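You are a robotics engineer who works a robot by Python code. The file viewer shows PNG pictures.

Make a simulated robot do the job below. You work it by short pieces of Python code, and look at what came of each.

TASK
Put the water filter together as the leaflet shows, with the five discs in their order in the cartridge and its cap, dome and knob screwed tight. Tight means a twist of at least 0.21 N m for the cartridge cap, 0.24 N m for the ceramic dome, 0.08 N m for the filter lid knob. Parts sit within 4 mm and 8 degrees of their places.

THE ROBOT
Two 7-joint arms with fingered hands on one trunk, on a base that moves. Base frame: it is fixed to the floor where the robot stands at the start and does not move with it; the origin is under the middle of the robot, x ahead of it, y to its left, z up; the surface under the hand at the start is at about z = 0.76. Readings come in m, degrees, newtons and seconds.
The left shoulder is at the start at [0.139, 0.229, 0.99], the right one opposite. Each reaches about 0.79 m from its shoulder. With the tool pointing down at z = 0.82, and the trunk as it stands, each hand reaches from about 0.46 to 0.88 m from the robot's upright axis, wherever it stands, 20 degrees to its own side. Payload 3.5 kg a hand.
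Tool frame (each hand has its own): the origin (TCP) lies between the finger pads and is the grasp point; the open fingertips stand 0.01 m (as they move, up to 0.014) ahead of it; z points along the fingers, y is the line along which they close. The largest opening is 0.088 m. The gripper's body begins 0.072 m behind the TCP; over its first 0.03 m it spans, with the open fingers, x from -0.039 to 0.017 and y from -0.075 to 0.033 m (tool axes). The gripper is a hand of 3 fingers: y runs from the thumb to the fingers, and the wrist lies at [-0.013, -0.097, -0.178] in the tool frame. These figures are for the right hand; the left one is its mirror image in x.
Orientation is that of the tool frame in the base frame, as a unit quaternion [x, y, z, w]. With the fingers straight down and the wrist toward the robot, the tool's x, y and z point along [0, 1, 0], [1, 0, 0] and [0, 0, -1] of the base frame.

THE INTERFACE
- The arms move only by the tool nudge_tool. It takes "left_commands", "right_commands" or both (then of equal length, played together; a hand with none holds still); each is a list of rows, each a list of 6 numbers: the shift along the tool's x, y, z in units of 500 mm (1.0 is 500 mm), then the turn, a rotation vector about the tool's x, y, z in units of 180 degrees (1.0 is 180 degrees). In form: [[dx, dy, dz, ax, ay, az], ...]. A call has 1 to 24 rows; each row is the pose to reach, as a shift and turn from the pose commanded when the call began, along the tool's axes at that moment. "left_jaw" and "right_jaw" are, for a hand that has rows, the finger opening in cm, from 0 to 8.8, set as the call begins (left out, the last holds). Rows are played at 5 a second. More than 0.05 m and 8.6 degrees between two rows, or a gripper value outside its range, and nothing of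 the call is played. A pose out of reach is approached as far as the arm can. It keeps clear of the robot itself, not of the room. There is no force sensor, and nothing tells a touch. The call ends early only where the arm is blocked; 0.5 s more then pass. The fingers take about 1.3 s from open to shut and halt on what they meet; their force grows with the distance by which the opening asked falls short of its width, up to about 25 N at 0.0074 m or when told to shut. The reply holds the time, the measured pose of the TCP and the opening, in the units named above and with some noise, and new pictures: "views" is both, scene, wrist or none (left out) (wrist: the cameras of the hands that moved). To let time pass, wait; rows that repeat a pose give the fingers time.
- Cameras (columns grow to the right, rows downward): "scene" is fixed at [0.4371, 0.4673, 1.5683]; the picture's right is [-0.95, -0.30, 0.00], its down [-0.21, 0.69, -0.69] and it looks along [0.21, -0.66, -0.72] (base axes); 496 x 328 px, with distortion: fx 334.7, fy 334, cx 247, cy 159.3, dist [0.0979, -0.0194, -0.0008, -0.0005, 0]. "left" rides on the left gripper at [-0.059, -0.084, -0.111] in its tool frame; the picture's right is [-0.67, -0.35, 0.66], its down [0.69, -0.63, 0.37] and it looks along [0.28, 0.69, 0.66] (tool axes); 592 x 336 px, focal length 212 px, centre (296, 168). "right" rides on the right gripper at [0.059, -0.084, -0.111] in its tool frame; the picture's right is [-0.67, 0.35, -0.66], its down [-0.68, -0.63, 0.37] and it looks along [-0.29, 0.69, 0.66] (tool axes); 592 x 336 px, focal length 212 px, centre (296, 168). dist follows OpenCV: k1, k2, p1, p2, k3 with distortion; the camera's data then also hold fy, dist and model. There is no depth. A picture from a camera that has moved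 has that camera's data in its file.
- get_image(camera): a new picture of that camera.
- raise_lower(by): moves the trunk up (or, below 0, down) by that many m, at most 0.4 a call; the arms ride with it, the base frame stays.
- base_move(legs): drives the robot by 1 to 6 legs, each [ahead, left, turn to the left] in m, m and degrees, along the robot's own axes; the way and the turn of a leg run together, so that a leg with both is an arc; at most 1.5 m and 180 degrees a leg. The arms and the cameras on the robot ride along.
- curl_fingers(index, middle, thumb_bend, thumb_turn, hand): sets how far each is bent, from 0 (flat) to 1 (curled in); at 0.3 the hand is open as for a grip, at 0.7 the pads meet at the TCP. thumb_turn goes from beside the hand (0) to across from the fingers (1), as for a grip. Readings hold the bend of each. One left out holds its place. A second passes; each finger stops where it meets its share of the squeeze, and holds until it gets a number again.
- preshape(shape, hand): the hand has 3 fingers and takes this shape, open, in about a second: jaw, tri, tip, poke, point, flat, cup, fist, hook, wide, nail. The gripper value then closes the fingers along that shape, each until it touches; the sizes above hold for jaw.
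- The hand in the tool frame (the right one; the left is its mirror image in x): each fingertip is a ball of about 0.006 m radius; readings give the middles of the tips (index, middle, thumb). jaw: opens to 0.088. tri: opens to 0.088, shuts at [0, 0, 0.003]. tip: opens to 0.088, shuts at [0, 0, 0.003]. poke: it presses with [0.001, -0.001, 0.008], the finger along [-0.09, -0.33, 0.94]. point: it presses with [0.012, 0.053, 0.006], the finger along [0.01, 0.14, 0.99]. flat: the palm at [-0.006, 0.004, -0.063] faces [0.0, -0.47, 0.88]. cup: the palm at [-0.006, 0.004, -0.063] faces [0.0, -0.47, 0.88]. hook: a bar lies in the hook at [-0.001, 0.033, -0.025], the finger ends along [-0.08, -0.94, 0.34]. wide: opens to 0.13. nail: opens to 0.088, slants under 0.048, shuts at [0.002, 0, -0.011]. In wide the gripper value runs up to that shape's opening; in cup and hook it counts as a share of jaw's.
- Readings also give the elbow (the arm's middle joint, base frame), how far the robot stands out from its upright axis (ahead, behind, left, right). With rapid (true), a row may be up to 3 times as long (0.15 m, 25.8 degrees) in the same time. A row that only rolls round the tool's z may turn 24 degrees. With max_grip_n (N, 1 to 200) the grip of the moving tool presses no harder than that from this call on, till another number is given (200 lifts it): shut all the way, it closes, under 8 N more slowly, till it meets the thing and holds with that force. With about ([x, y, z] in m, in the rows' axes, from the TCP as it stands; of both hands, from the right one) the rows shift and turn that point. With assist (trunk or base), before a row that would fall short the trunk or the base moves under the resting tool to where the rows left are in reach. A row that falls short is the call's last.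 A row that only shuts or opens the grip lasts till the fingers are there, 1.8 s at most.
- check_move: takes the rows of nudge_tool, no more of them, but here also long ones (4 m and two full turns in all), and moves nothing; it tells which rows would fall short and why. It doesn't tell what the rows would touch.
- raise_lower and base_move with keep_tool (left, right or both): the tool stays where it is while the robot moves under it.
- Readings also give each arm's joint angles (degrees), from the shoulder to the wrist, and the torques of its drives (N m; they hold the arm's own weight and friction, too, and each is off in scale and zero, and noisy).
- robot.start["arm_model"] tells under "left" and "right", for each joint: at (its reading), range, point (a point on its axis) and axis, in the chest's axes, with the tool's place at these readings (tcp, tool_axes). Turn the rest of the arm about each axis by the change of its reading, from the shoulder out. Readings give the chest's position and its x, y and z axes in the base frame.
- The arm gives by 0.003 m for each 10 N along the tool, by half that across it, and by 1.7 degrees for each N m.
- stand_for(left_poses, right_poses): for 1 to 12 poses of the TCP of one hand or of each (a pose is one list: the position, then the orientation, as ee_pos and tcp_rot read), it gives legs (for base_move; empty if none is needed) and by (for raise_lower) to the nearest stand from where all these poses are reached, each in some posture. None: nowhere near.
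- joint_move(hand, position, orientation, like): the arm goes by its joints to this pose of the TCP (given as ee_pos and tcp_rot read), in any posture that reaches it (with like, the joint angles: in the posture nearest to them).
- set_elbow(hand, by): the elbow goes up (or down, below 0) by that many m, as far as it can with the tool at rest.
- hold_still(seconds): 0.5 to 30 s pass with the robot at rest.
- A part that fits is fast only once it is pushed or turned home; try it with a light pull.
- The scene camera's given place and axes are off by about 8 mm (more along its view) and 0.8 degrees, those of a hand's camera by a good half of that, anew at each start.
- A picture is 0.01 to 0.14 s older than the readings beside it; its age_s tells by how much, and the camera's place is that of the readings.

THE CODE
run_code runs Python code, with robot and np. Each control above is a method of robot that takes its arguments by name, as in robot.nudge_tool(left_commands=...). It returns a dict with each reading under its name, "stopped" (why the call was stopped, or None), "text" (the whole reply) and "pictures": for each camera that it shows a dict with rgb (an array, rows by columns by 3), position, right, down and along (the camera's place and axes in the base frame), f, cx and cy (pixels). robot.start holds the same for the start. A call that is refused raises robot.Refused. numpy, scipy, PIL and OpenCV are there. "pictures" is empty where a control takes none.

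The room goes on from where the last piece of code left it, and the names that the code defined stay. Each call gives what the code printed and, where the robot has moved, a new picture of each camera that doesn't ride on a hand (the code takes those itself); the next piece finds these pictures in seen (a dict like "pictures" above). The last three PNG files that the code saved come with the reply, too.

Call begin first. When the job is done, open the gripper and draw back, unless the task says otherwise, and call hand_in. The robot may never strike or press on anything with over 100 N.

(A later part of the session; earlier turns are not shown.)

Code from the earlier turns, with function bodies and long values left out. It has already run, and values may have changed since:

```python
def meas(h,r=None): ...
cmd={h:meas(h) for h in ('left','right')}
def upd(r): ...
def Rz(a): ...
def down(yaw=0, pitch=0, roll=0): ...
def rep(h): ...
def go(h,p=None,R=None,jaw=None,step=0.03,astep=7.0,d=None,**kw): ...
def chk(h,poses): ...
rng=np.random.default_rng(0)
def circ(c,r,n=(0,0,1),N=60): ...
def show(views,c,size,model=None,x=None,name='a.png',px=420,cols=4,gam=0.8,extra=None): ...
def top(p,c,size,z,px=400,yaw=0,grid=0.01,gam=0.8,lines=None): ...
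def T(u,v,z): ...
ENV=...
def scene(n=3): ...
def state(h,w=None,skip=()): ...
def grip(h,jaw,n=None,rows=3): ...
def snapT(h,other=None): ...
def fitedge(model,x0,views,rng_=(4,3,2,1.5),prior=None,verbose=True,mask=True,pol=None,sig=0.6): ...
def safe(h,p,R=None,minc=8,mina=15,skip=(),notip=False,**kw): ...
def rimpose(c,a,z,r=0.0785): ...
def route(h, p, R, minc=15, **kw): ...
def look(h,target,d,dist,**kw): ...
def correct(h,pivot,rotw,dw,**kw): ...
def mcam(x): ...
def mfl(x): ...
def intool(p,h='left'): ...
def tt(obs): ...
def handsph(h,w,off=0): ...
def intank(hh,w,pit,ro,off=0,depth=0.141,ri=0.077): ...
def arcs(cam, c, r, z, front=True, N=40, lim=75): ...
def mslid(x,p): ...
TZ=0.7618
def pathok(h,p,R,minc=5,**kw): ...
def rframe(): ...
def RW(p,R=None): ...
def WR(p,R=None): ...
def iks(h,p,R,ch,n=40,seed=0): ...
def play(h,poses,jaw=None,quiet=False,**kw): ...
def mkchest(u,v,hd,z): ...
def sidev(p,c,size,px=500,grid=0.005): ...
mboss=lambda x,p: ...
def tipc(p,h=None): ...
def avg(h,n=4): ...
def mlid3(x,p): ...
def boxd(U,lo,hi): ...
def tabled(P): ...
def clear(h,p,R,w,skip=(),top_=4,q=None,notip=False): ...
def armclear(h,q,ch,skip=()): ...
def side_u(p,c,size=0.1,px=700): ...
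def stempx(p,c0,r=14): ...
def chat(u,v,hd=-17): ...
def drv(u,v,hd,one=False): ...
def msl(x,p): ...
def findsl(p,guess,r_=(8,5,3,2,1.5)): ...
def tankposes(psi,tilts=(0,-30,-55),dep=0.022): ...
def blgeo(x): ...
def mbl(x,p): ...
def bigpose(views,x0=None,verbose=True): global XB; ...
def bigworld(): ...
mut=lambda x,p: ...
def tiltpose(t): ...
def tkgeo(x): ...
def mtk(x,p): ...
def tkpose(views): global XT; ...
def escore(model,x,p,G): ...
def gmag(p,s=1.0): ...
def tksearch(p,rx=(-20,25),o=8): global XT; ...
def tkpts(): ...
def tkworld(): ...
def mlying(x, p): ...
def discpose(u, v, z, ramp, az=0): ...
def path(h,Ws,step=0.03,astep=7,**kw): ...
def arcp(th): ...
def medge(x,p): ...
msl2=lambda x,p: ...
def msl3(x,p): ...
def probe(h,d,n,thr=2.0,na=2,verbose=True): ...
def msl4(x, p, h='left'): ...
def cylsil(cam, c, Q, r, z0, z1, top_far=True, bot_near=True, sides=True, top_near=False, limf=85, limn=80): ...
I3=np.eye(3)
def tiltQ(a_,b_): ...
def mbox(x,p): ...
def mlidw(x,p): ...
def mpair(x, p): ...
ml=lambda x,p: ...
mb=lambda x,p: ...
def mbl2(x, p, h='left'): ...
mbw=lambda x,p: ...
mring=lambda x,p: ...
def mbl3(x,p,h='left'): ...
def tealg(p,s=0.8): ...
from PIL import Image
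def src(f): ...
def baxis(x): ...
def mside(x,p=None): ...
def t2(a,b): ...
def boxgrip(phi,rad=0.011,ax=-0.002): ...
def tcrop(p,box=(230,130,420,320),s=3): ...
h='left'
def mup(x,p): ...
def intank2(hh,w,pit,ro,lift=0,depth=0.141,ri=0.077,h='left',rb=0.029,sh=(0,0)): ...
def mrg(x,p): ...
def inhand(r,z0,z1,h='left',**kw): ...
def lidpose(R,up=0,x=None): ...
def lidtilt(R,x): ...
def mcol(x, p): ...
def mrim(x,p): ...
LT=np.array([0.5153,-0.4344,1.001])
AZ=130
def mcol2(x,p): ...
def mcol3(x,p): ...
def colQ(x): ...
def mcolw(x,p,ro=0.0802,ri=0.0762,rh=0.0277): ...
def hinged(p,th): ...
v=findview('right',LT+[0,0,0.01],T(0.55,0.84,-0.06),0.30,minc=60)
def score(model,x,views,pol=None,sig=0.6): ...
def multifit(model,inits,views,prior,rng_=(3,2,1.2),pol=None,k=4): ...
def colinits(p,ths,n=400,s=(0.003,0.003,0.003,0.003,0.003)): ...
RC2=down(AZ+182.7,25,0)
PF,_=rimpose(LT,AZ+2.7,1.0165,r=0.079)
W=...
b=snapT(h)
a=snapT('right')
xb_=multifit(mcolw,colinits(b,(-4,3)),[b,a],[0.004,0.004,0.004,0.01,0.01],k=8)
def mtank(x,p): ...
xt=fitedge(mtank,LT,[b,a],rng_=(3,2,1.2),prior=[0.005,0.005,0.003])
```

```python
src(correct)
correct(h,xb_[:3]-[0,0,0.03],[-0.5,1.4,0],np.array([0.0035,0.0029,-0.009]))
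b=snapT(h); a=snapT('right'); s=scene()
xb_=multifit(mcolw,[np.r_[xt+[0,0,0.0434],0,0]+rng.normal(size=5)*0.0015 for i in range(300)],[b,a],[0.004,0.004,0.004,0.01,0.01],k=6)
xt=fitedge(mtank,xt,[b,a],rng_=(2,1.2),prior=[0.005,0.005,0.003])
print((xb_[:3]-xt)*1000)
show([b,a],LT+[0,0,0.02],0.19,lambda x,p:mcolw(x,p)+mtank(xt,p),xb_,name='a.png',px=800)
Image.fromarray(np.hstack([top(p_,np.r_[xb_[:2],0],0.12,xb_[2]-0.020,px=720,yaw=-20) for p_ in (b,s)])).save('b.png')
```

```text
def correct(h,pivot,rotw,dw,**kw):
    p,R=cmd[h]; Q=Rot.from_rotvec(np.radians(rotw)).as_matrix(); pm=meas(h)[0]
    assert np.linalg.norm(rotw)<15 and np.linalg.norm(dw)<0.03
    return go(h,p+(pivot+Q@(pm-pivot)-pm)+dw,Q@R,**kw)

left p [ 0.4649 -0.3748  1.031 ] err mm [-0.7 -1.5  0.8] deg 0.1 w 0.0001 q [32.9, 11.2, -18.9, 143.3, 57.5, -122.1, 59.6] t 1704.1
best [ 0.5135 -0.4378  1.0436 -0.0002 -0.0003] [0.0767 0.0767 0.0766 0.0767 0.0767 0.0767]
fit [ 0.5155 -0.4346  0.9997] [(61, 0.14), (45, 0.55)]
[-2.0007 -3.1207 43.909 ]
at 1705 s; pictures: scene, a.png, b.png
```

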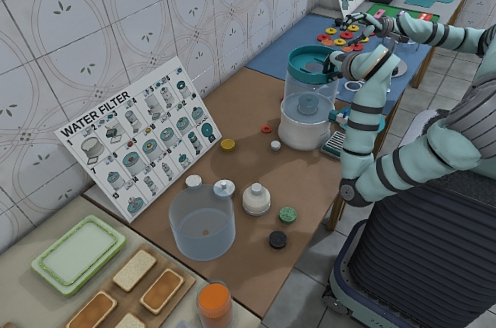

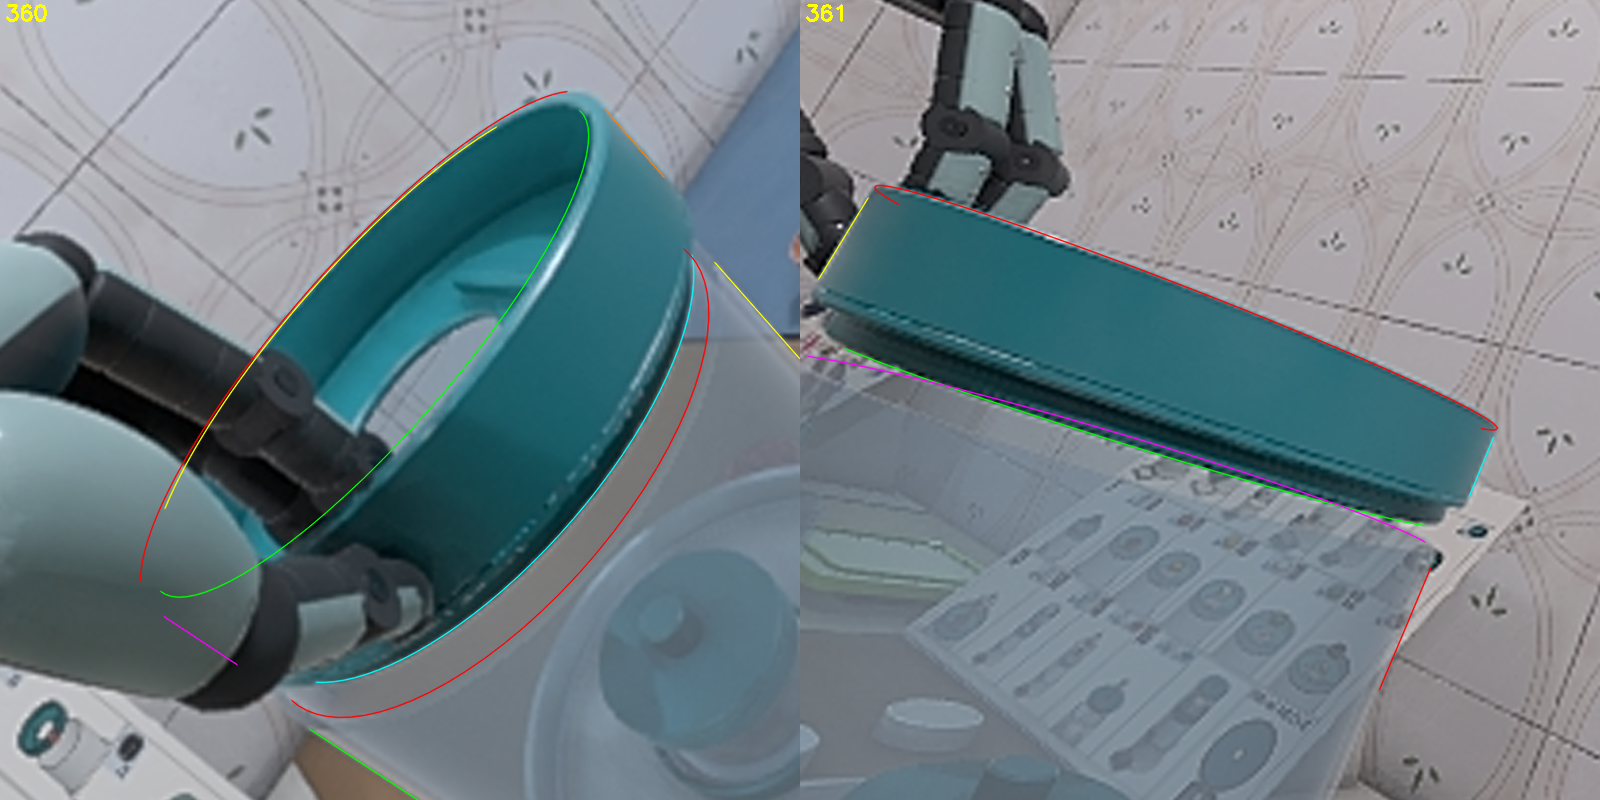

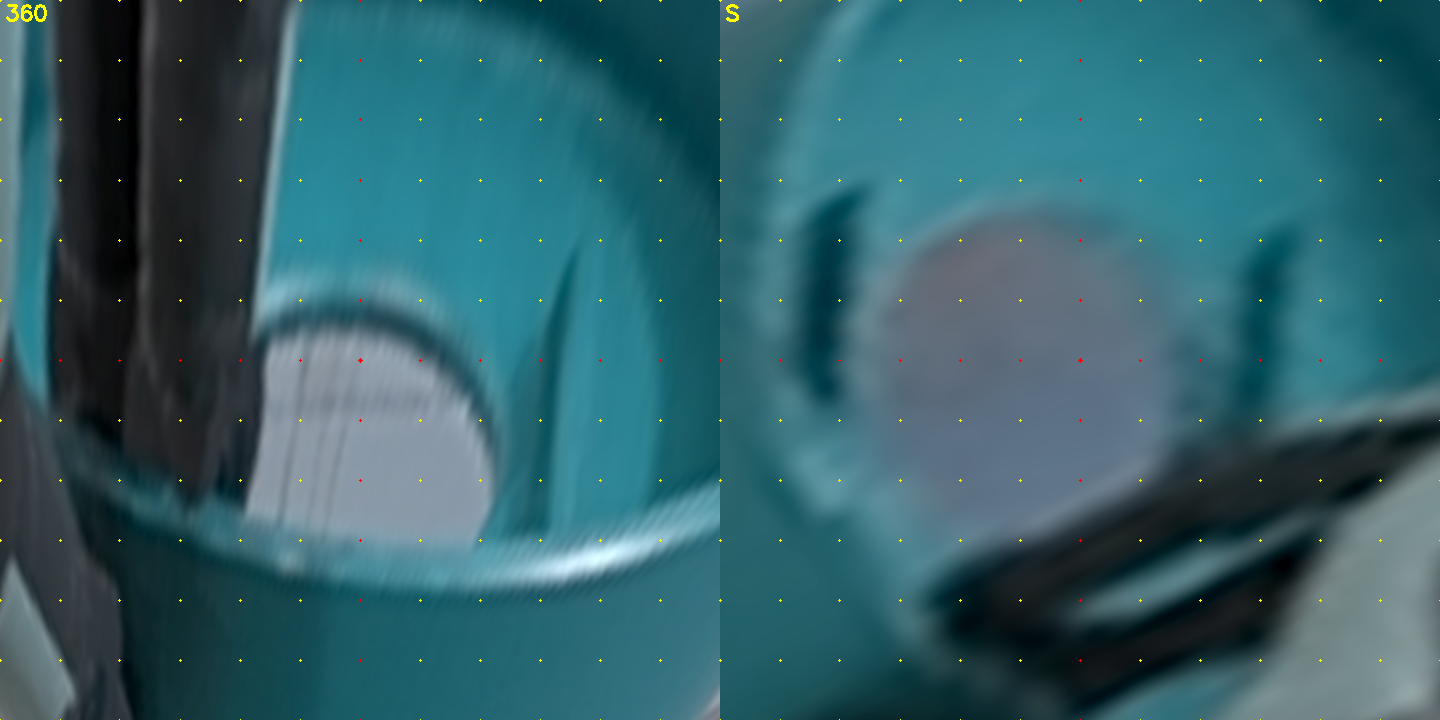

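```python
correct(h,meas(h)[0],[0,0,2.8],np.array([-0.0005,0.0003,-0.004]))
def mc():
    global b,a,xb_,xt
    b=snapT(h); a=snapT('right')
    z=meas(h)[0][2]+0.0128
    xb_=multifit(mcolw,[np.r_[xt[:2],z,0,0]+rng.normal(size=5)*0.0017 for i in range(300)],[b,a],[0.004,0.004,0.004,0.01,0.01],k=6)
    xt=fitedge(mtank,xt,[b,a],rng_=(1.5,1.2),prior=[0.003,0.003,0.001])
    print((xb_[:3]-xt)*1000)
mc()
show([b,a],LT+[0,0,0.02],0.2,lambda x,p:mcolw(x,p)+mtank(xt,p),xb_,name='a.png',px=800)
show([b,a],LT+[0,0,0.02],0.2,name='b.png',px=800)
```

```text
left p [ 0.4653 -0.3733  1.026 ] err mm [ 0.2 -0.3 -0.2] deg 0.3 w 0.0001 q [32.8, 12.8, -21.6, 143.6, 53.8, -121.6, 62.7] t 1706.5
best [ 0.5181 -0.4342  1.0398  0.0001 -0.0007] [0.078  0.0779 0.078  0.0779 0.078  0.0779]
fit [ 0.5161 -0.4344  1.0005] [(59, 0.14), (50, 0.26)]
[ 2.001   0.201  39.3335]
at 1708 s; pictures: scene, a.png, b.png
```

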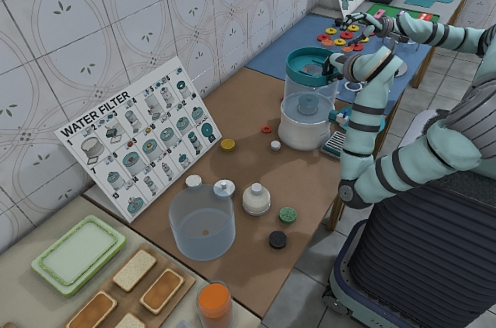

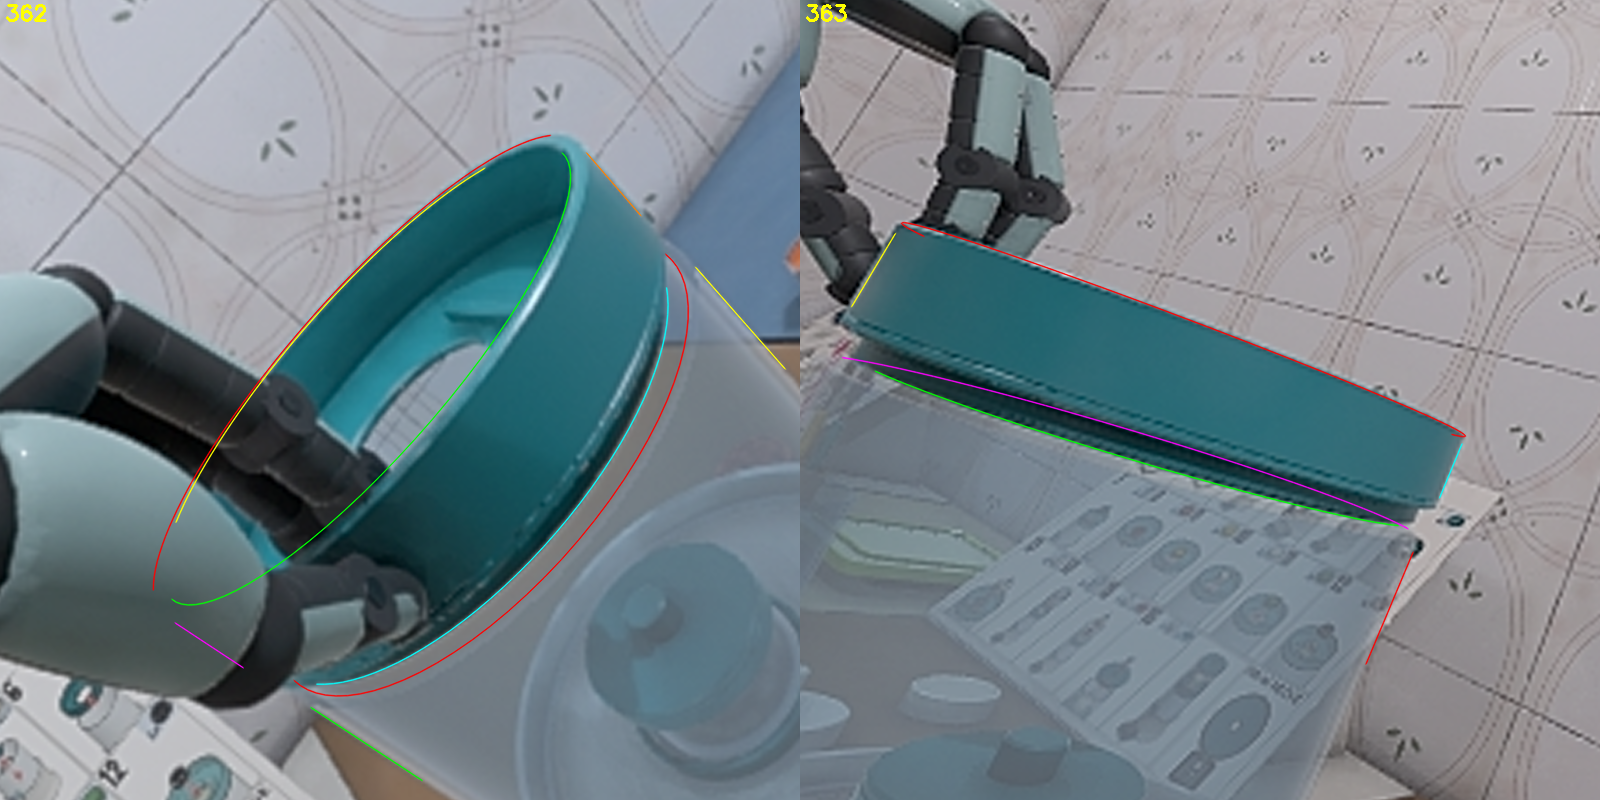

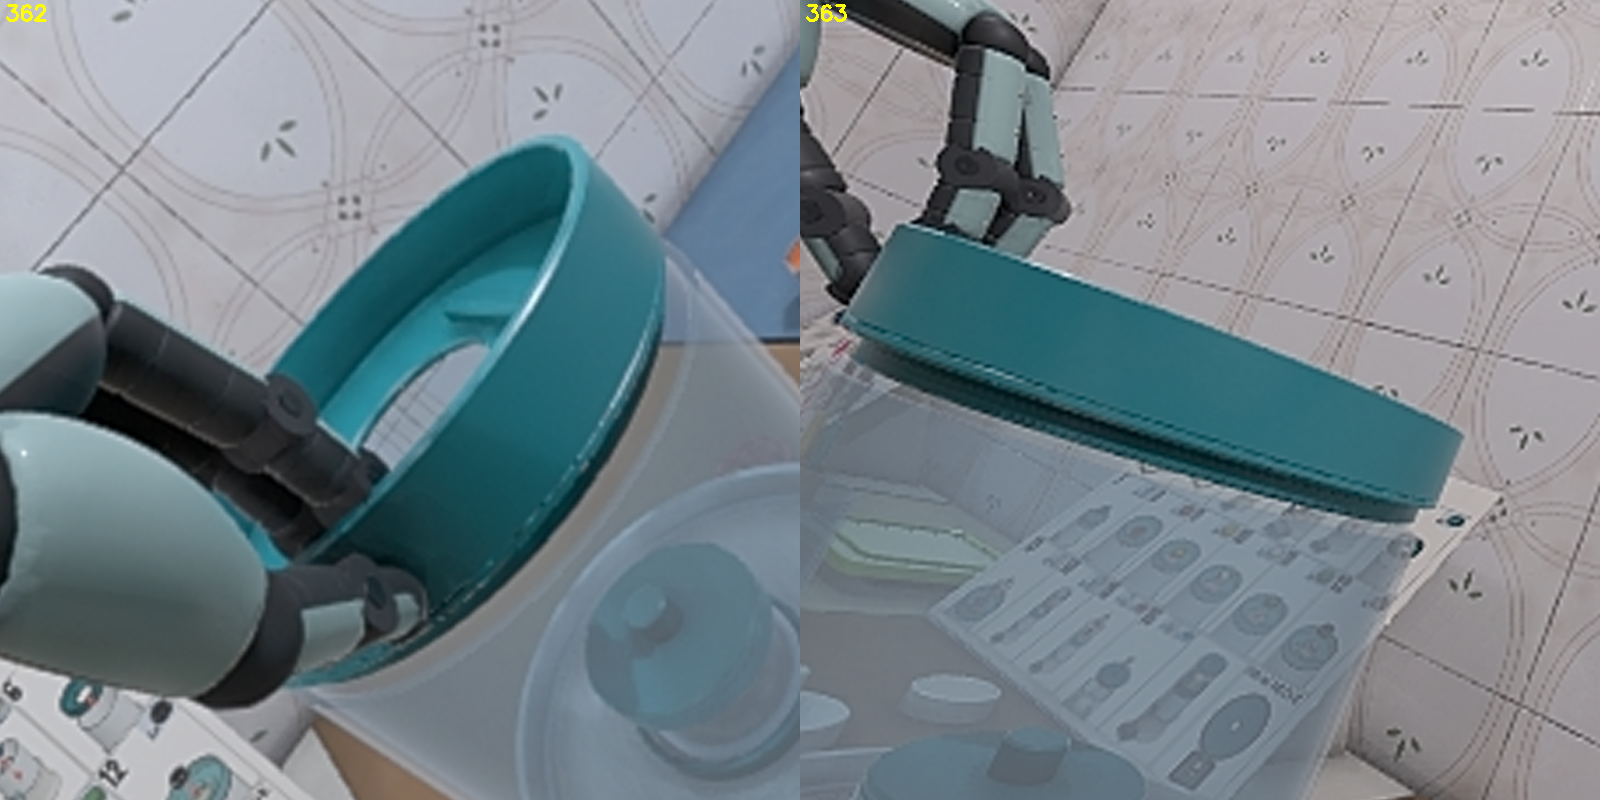

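```python
go(h,d=[-0.0018,-0.0004,-0.0025])
probe(h,[0,0,-0.002],6,thr=2.5,na=1)
mc()
show([b,a],LT+[0,0,0.02],0.2,lambda x,p:mcolw(x,p)+mtank(xt,p),xb_,name='a.png',px=800)
show([b,a],LT+[0,0,0.02],0.2,name='b.png',px=800)
```

```text
left p [ 0.4615 -0.3731  1.0218] err mm [-1.8  0.3 -1.9] deg 0.3 w 0.0001 q [32.1, 12.9, -22.3, 144.0, 53.0, -121.1, 62.5] t 1708.2
  p [ 0.4626 -0.3725  1.0226] lag 2.6 F [-0.2 -0.3 -0.4] w 0.0001
  p [ 0.4624 -0.3735  1.0198] lag 1.8 F [-0.4  0.4 -0.3] w 0.0001
  p [ 0.4627 -0.3735  1.0171] lag 1.1 F [-0.5  0.2  0. ] w 0.0001
  p [ 0.4629 -0.3737  1.0167] lag 2.7 F [ 0.1 -1.  -4.7] w 0.0001
best [ 0.5157 -0.4342  1.0308 -0.0005 -0.0003] [0.0757 0.0757 0.0757 0.0759 0.0757 0.0757]
fit [ 0.5162 -0.4351  0.999 ] [(43, 0.13), (38, 0.41)]
[-0.4152  0.9205 31.7869]
at 1714 s; pictures: scene, a.png, b.png
```

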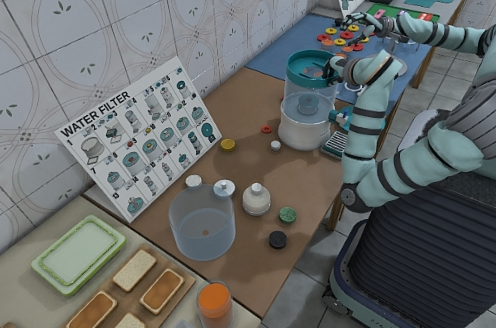

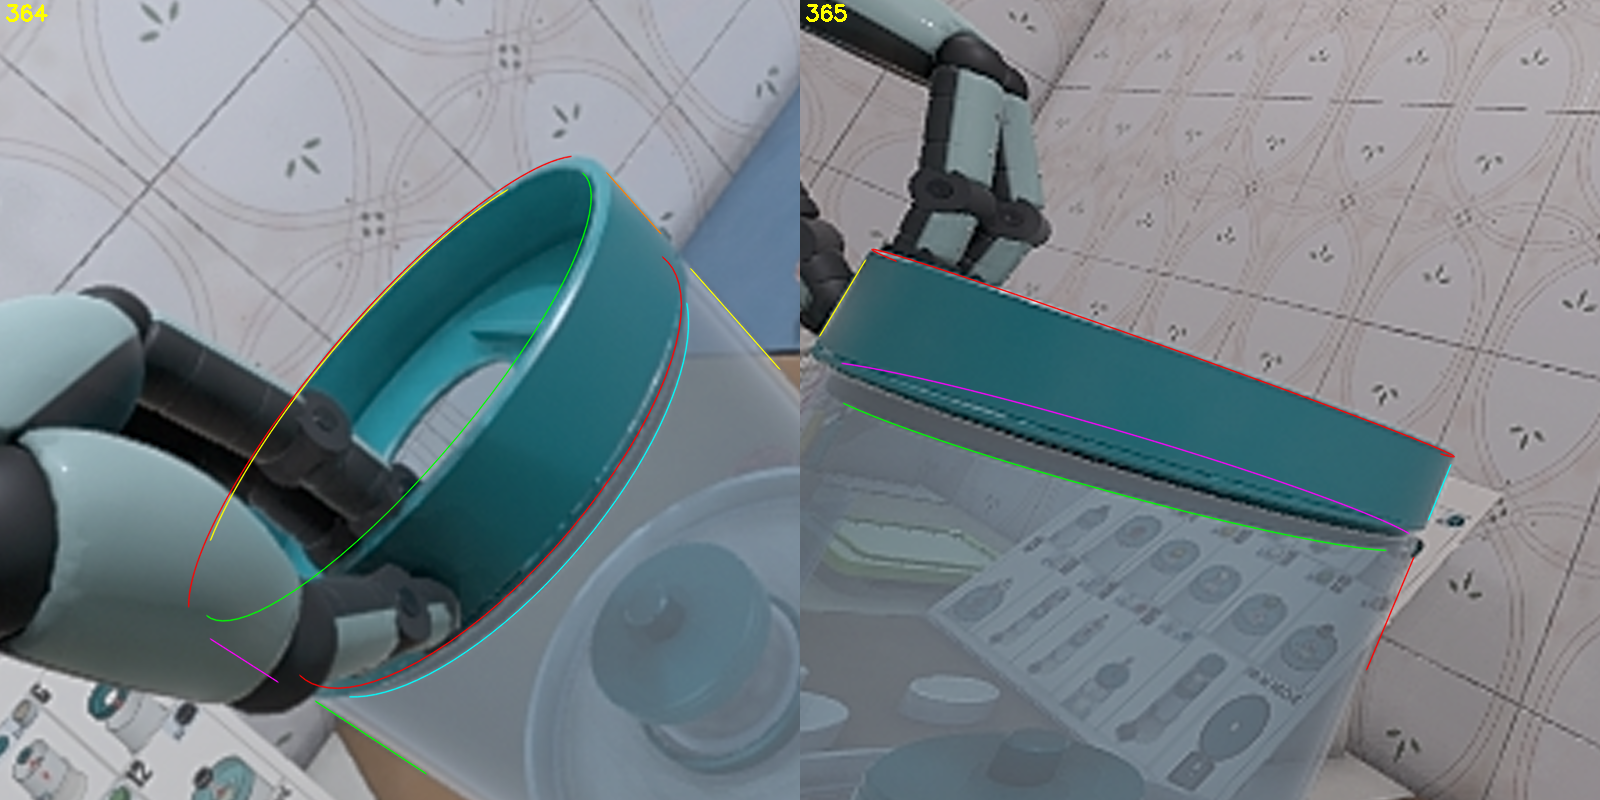

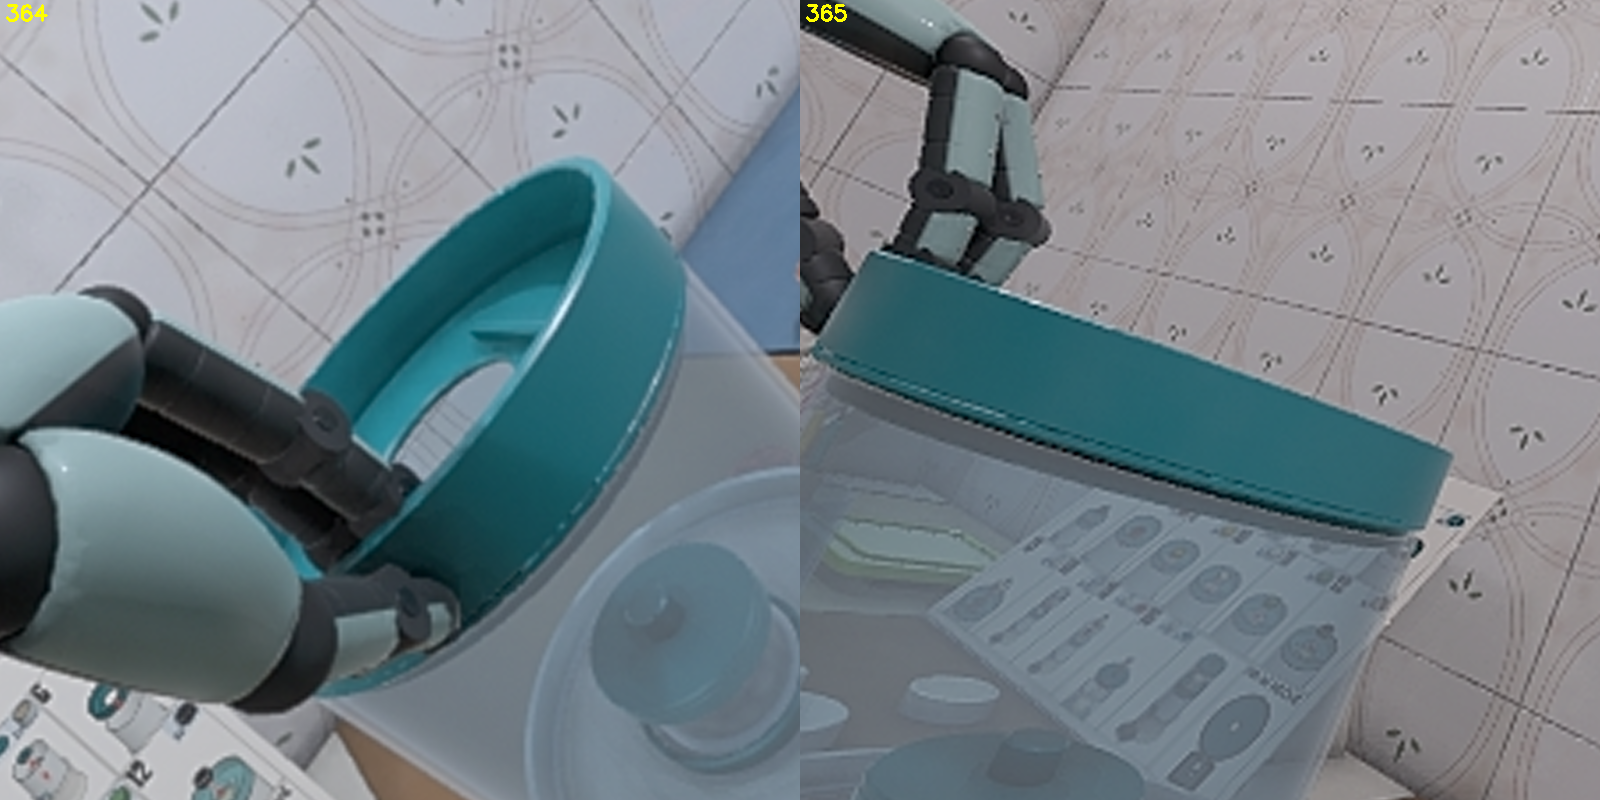

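```python
go(h,d=[0,0,0.0008]); grip(h,0.8); grip(h,2.2)
a=snapT('right')
go(h,cmd[h][0]-cmd[h][1][:,2]*0.015+[0,0,0.03],step=0.01)
ENV['lower']=('tube',np.array([0.516,-0.4345]),0.0785,0.861,1.03); ENV['cfloor']=('cyl',np.array([0.516,-0.4345]),0.078,1.0,1.008)
print(safe(h,np.r_[0.516,-0.4345,1.10],down(-40,0,0)))
b=snapT(h)
show([a],LT+[0,0,0.02],0.2,name='a.png',px=800)
Image.fromarray(top(b,np.r_[0.516,-0.4345,0],0.19,1.009,px=950,yaw=-20)).save('b.png')
```

```text
left p [ 0.4629 -0.3737  1.0167] err mm [-0.4 -0.3  0.2] deg 0.3 w 0.0001 q [31.1, 13.6, -23.0, 143.6, 51.2, -118.5, 61.4] t 1714.5
left p [ 0.4634 -0.3734  1.0169] err mm [0.1 0.  0.4] deg 0.2 w 0.0066 q [30.9, 13.7, -23.1, 143.7, 50.7, -117.9, 61.1] t 1716.1
   tips [[-0.007, 0.0099, 0.0022], [0.0071, 0.0097, 0.003], [0.0003, -0.0106, 0.0027]] bend [0.66, 0.66, 0.67, 1.0]
left p [ 0.4633 -0.3735  1.0169] err mm [-0.  -0.1  0.4] deg 0.2 w 0.0201 q [30.9, 13.7, -23.1, 143.7, 50.7, -117.9, 61.1] t 1717.3
   tips [[-0.0076, 0.0173, 0.0036], [0.0068, 0.0165, 0.0038], [0.0002, -0.0167, 0.0024]] bend [0.6, 0.6, 0.61, 1.0]
STOPPED None ['left hand out of reach, approached as far as the arm can: row 3 (row 3: joint 4 at its end (1 is at the shoulder); short by 0.01 m and 0.0 degrees)']
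left p [ 0.4623 -0.3724  1.0321] err mm [  3.2  -3.6 -28.1] deg 0.2 w 0.0201 q [28.0, -7.2, -14.5, 143.9, 49.3, -129.8, 46.6] t 1718.9
TOO CLOSE (0, 'lower', 'tip')
False
at 1719 s; pictures: scene, a.png, b.png
```

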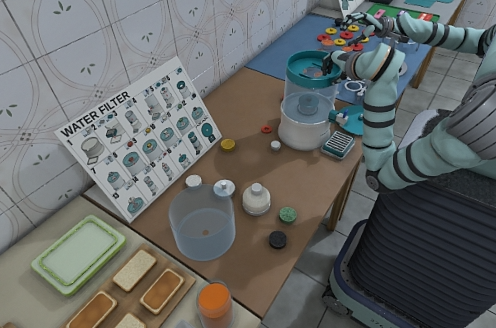

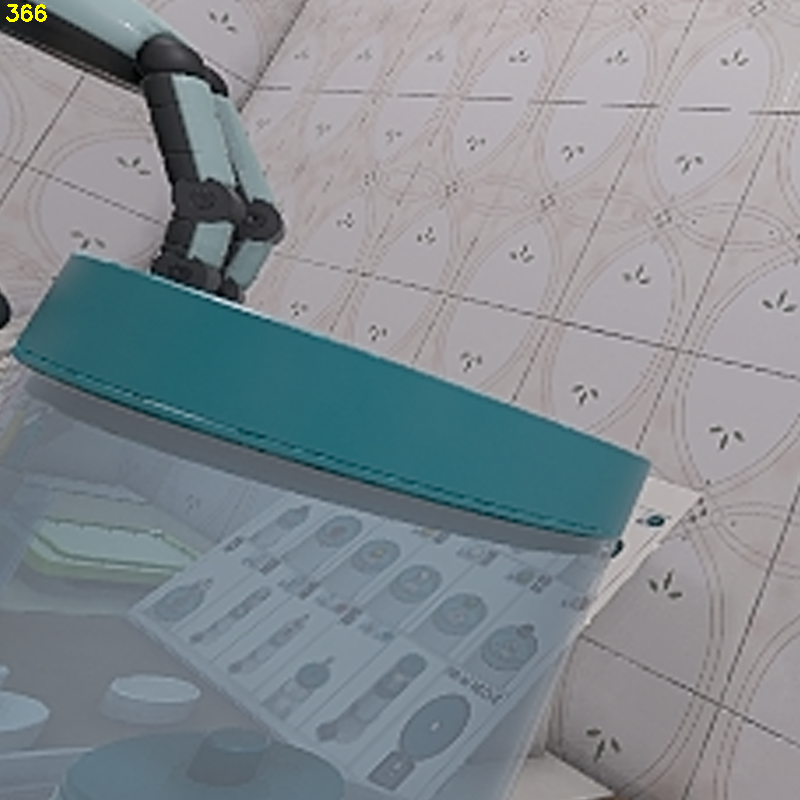

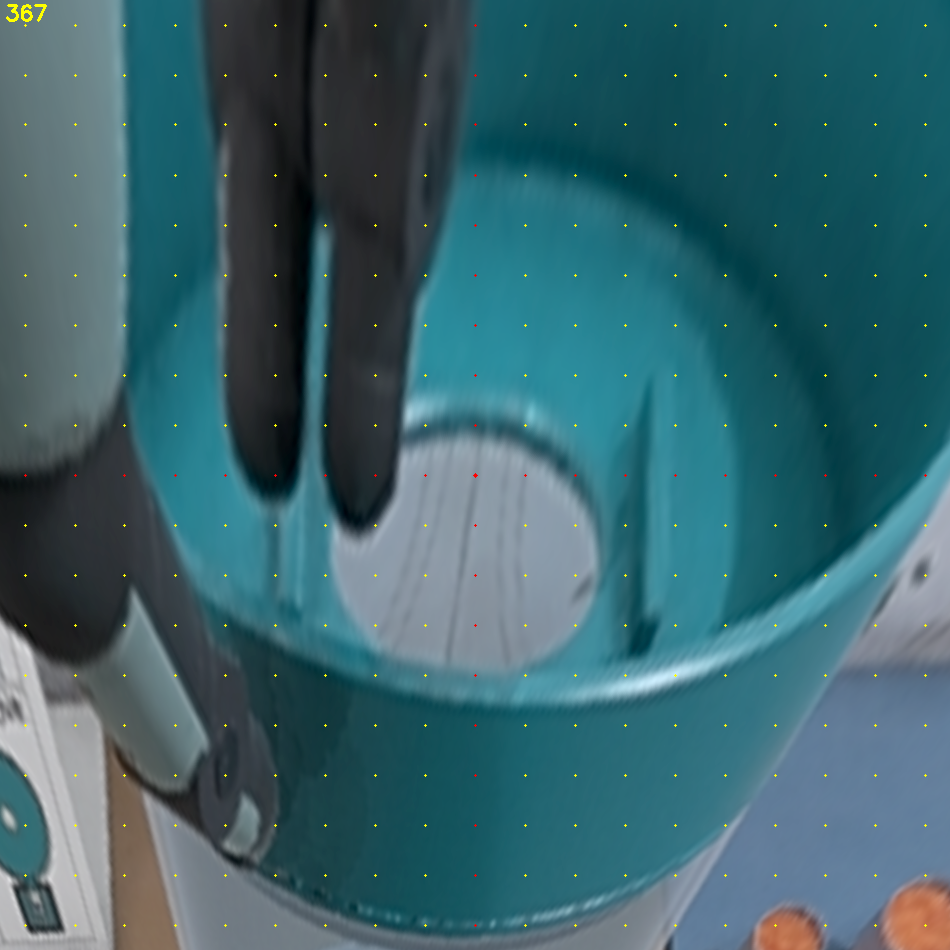

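```python
r=upd(robot.raise_lower(by=0.07)); print(r['stopped'])
for k in cmd: cmd[k]=meas(k); rep(k)
state(h)
print(safe(h,np.r_[0.53,-0.44,1.12],down(-40,0,0)))
b=snapT(h)
Image.fromarray(top(b,np.r_[0.516,-0.4345,0],0.19,1.009,px=950,yaw=-20)).save('b.png')
```

```text
None
left p [ 0.4614 -0.372   1.1016] err mm [0. 0. 0.] deg 0.0 w 0.0201 q [31.1, 13.1, -21.5, 140.2, 53.9, -118.8, 61.7] t 1720.8
right p [ 0.4419 -0.6154  1.1037] err mm [0. 0. 0.] deg 0.0 w 0.0399 q [7.7, 37.8, -1.4, 117.1, 112.6, -32.0, -25.9] t 1720.8
clear [(59, 'lower', 'tip'), (81, 'cfloor', 'tip'), (168, 'tap', 'tip'), (214, 'stand', 'tip')] arm (171, 'table') elbow [0.3427 0.0075 0.9848] chest z 1.2339
left p [ 0.5297 -0.4408  1.122 ] err mm [-0.3 -0.8  2. ] deg 0.1 w 0.0201 q [61.5, 13.7, -24.5, 103.3, 82.3, -137.5, 83.7] t 1722.1
True
at 1723 s; pictures: scene, b.png
```

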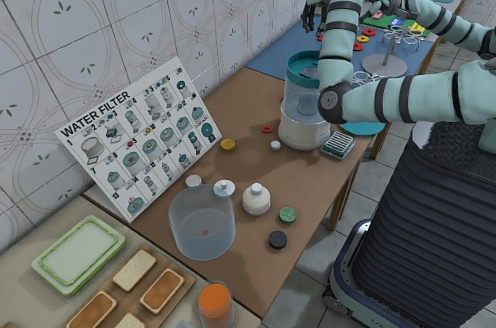

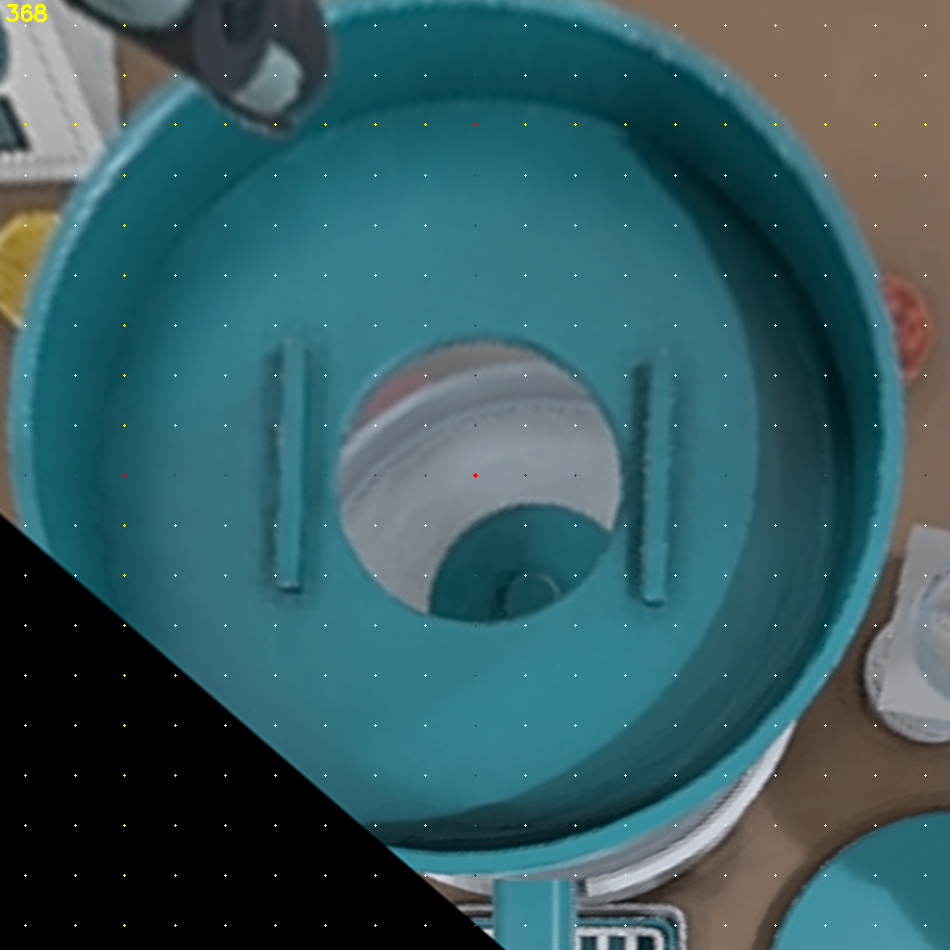

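```python
def mcfl(x,p): return [circ(x[:3],0.0277,N=50),arcs(p['position'],x[:2],0.0802,x[2]+0.024,front=False,lim=100,N=60),arcs(p['position'],x[:2],0.0762,x[2]+0.024,front=True,lim=70)]
xcf=fitedge(mcfl,[0.516,-0.4345,1.0055],[b],rng_=(2,1.5,1),prior=[0.005,0.005,0.004]); CFb=b
print(route('left',T(0.60,0.0,1.12),down(-50,0,0)))
XK=np.array([0.4685,-0.5806,0.83]); VK=[]
for d_,dist in [(T(0.1,0.1,-1),0.2),(T(0.85,0.35,-0.2),0.2),(T(0.2,0.9,-0.3),0.2)]:
    v=look('right',XK,d_,dist,minc=25)
    if v is not None: VK.append(v)
show(VK,XK-[0,0,0.015],0.11,name='a.png',px=630)
```

```text
fit [ 0.5157 -0.4346  1.008 ] [(106, 0.19)]
left p [ 0.5756 -0.1743  1.1211] err mm [1.8 1.1 1.1] deg 0.0 w 0.0201 q [38.4, 40.6, 8.3, 115.6, 113.5, -139.1, 54.5] t 1724.8
True
view [ 0.6957 -0.4692  0.9185] [ 54.  42. -50.  84.  73. -82.  25.] clear 73 gap 406
right p [ 0.529  -0.6514  0.919 ] err mm [0.9 0.7 0.5] deg 0.2 w 0.0399 q [53.0, 41.5, -48.0, 85.5, 72.2, -83.9, 26.1] t 1728.4
view [ 0.5669 -0.449   0.9299] [ -3.  41. -34. 114. -99. -15.  67.] clear 72 gap 416
right p [ 0.4108 -0.5974  0.9293] err mm [-0.  -2.3 -0.6] deg 0.2 w 0.0399 q [-2.5, 42.6, -34.9, 115.1, -95.8, -16.9, 64.8] t 1731.9
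view [ 0.575  -0.4515  0.9312] [  43.   68.  -81.   96. -148.  -48.  127.] clear 56 gap 422
right p [ 0.4183 -0.599   0.9316] err mm [0.4 0.9 0.4] deg 0.2 w 0.0399 q [43.9, 69.2, -82.3, 97.4, -146.4, -47.7, 124.4] t 1735.1
at 1736 s; pictures: scene, a.png
```

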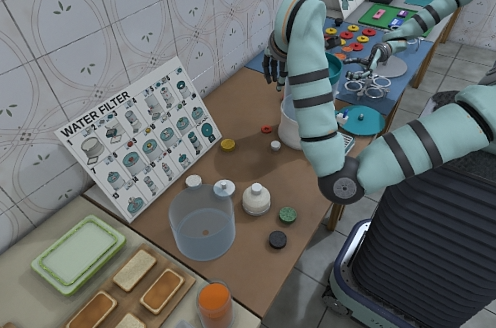

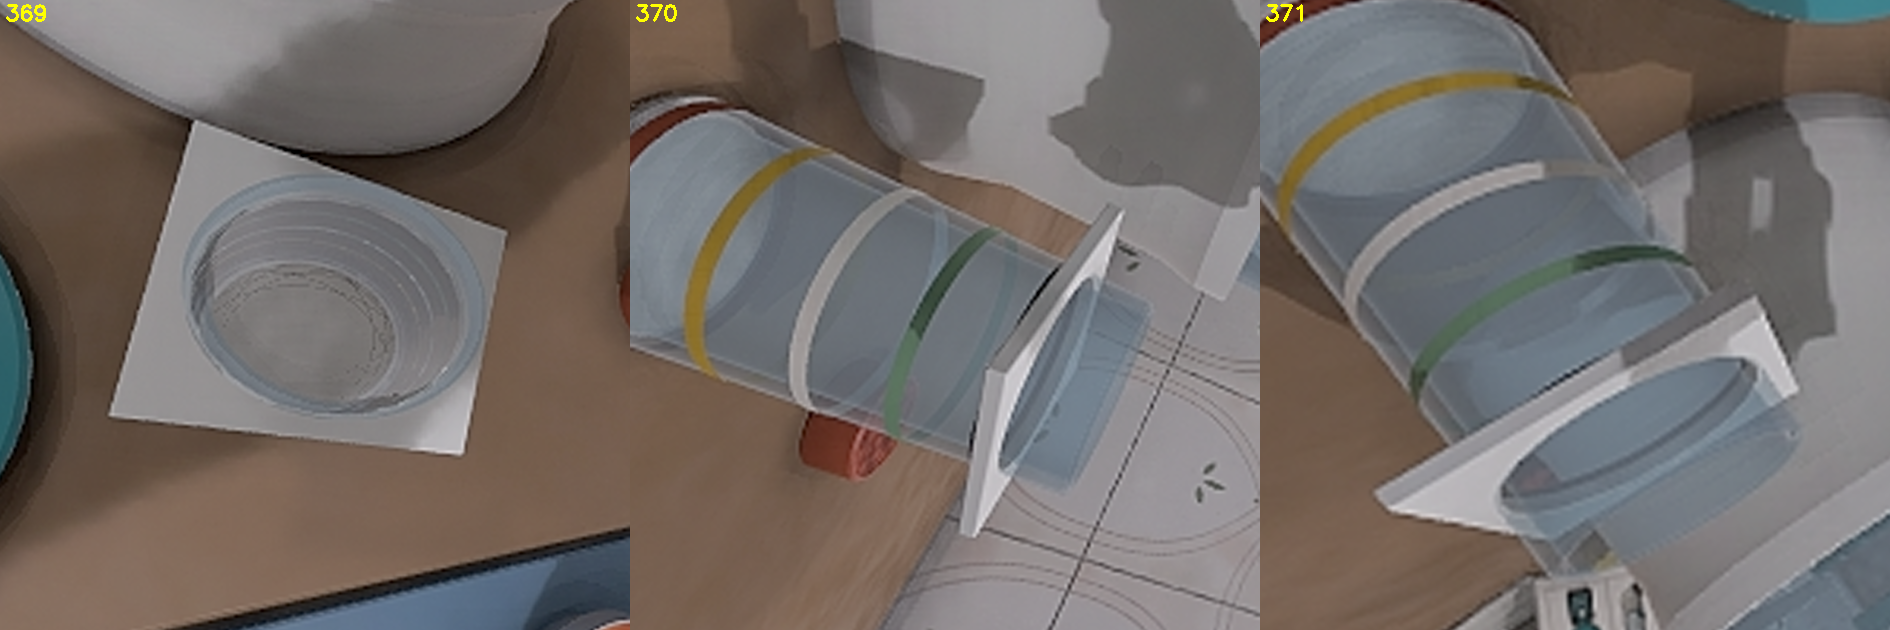

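```python
Image.fromarray(np.hstack([top(VK[0],np.r_[XK[:2],0],0.11,0.8435,px=660,yaw=-17),sidev(VK[1],np.r_[XK[:2],0.815],0.11,px=660),sidev(VK[2],np.r_[XK[:2],0.815],0.11,px=660)])).save('a.png')
```

```text
at 1736 s; pictures: a.png
```

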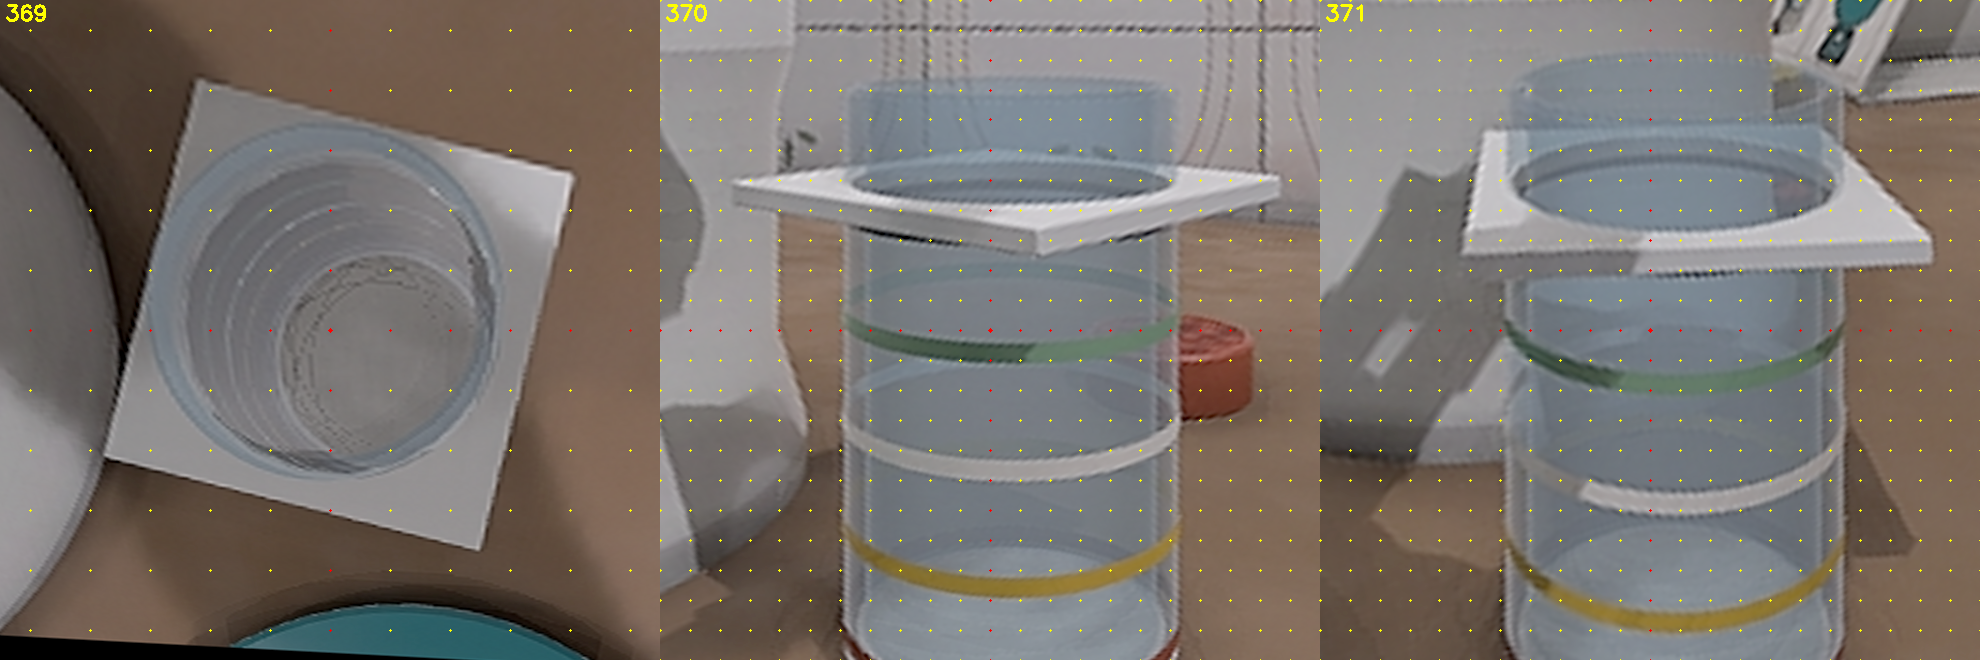

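```python
def cartlines(cam,c,Q,hs=0.032,r=0.027,nh=0.015,L=0.0775,th=0.003,neck=True):
    # c: centre of the flange's top face
    cl=Q.T@(cam-c); out=[]; t=np.linspace(-0.9,0.9,14)
    for k in range(4):
        n=Rz(90*k)@np.array([1,0,0.]); e=Rz(90*k)@np.array([0,1,0.]); facing=cl@n>hs
        zs=([0,-th] if facing else [0]) if cl[2]>0 else ([0,-th] if facing else [-th])
        for z in zs:
            P=hs*(n[None]+t[:,None]*e[None])+[0,0,z]
            if not facing and cl[2]>0:
                # drop what the neck hides
                d=cl-P; s=np.clip(-(P[:,:2]*d[:,:2]).sum(1)/(d[:,:2]**2).sum(1),0,1); m=P+s[:,None]*d
                pass
            out.append(P)
    if neck: out.append(arcs(cl,[0,0],r,nh,front=cl[2]<nh,lim=85))
    a0=np.arctan2(cl[1],cl[0]); rr=np.hypot(cl[0],cl[1])
    if rr>0.08:
        da=np.arccos(r/rr); zhid=-0.006-max(0,cl[2])/rr*0.034
        if zhid>-L+0.01:
            for s_ in (-1,1): out.append(np.array([[r*np.cos(a0+s_*da),r*np.sin(a0+s_*da),z] for z in np.linspace(-L+0.004,zhid,20)]))
        if zhid>-L+0.01 or True: out.append(arcs(cl,[0,0],r,-L,front=cl[2]>-L,lim=70))
    return [c+l@Q.T for l in out]
def mcart0(x,p): return cartlines(p['position'],np.array(x[:3]),Rz(x[3]*1000),hs=x[4],r=x[5],nh=x[6],L=x[2]-TZ)
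xk0=multifit(mcart0,[np.r_[0.4683,-0.583,0.8395,-0.031,0.032,0.027,0.015]+rng.normal(size=7)*[0.0015,0.0015,0.001,0.001,0,0,0] for i in range(150)],VK,[0.005,0.005,0.004,0.004,0.002,0.002,0.003],k=4)
show(VK,XK-[0,0,0.015],0.12,mcart0,xk0,name='a.png',px=630)
```

```text
Traceback (most recent call last):
  File "code279", line 15, in multifit
    out=[fitedge(model,x,views,rng_=rng_,prior=prior,verbose=False,pol=pol) for x in inits]
         ~~~~~~~^^^^^^^^^^^^^^^^^^^^^^^^^^^^^^^^^^^^^^^^^^^^^^^^^^^^^^^^^^^
  File "code36", line 27, in fitedge
    so=least_squares(g_,x,x_scale=0.001,max_nfev=30); x=so.x
  File "code36", line 26, in g_
    e=f(x)/0.4; return np.r_[0.4*np.sign(e)*np.sqrt(np.log1p(e*e)),(x-x0)*pw]
      ~^^^
  File "code36", line 22, in f
    e=[((proj(p,np.vstack(model(x,p)))-t)*n).sum(1)*w for p,(t,n,w) in zip(views,T_)]
         ~~~~~~~~~~~~~~~~~~~~~~~~~~~~~^~
ValueError: operands could not be broadcast together with shapes (96,2) (110,2)
at 1736 s; pictures: none, as the robot has not moved
```

```python
def cartlines(cam,c,Q,c0,Q0,hs=0.032,r=0.027,nh=0.015,L=0.0775,th=0.003,neck=True,bottom=True):
    cl=Q.T@(cam-c); cl0=Q0.T@(cam-c0); out=[]; t=np.linspace(-0.9,0.9,14)
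    for k in range(4):
        n=Rz(90*k)@np.array([1,0,0.]); e=Rz(90*k)@np.array([0,1,0.]); facing=cl0@n>0.036
        zs=([0,-th] if facing else [0]) if cl0[2]>0 else ([0,-th] if facing else [-th])
        for z in zs: out.append(hs*(n[None]+t[:,None]*e[None])+[0,0,z])
    if neck: out.append(arcs(cl,[0,0],r,nh,front=cl0[2]<0.015,lim=85))
    a0=np.arctan2(cl[1],cl[0]); rr=np.hypot(cl[0],cl[1]); rr0=np.hypot(cl0[0],cl0[1])
    if rr0>0.08:
        da=np.arccos(r/rr); zhid=-0.006-max(0,cl0[2])/rr0*0.034
        if zhid>-0.065:
            for s_ in (-1,1): out.append(np.array([[r*np.cos(a0+s_*da),r*np.sin(a0+s_*da),z] for z in np.linspace(-0.073,zhid,20)]))
        if bottom: out.append(arcs(cl,[0,0],r,-L,front=cl0[2]>-0.0775,lim=70))
    return [c+l@Q.T for l in out]
def mcart0(x,p):
    x0=getattr(mcart0,'xref',None); x0=x if x0 is None else x0
    return cartlines(p['position'],np.array(x[:3]),Rz(x[3]*1000),np.array(x0[:3]),Rz(x0[3]*1000),hs=x[4],r=x[5],nh=x[6],L=x[2]-TZ)
mcart0.xref=None
xk0=multifit(mcart0,[np.r_[0.4683,-0.583,0.8395,-0.031,0.032,0.027,0.015]+rng.normal(size=7)*[0.0015,0.0015,0.001,0.001,0,0,0] for i in range(150)],VK,[0.005,0.005,0.004,0.004,0.002,0.002,0.003],k=4)
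show(VK,XK-[0,0,0.015],0.12,mcart0,xk0,name='a.png',px=630)
```

```text
best [ 0.4711 -0.5826  0.8398 -0.031   0.0331  0.0272  0.016 ] [0.057  0.0603 0.0625 0.0581]
at 1736 s; pictures: a.png
```

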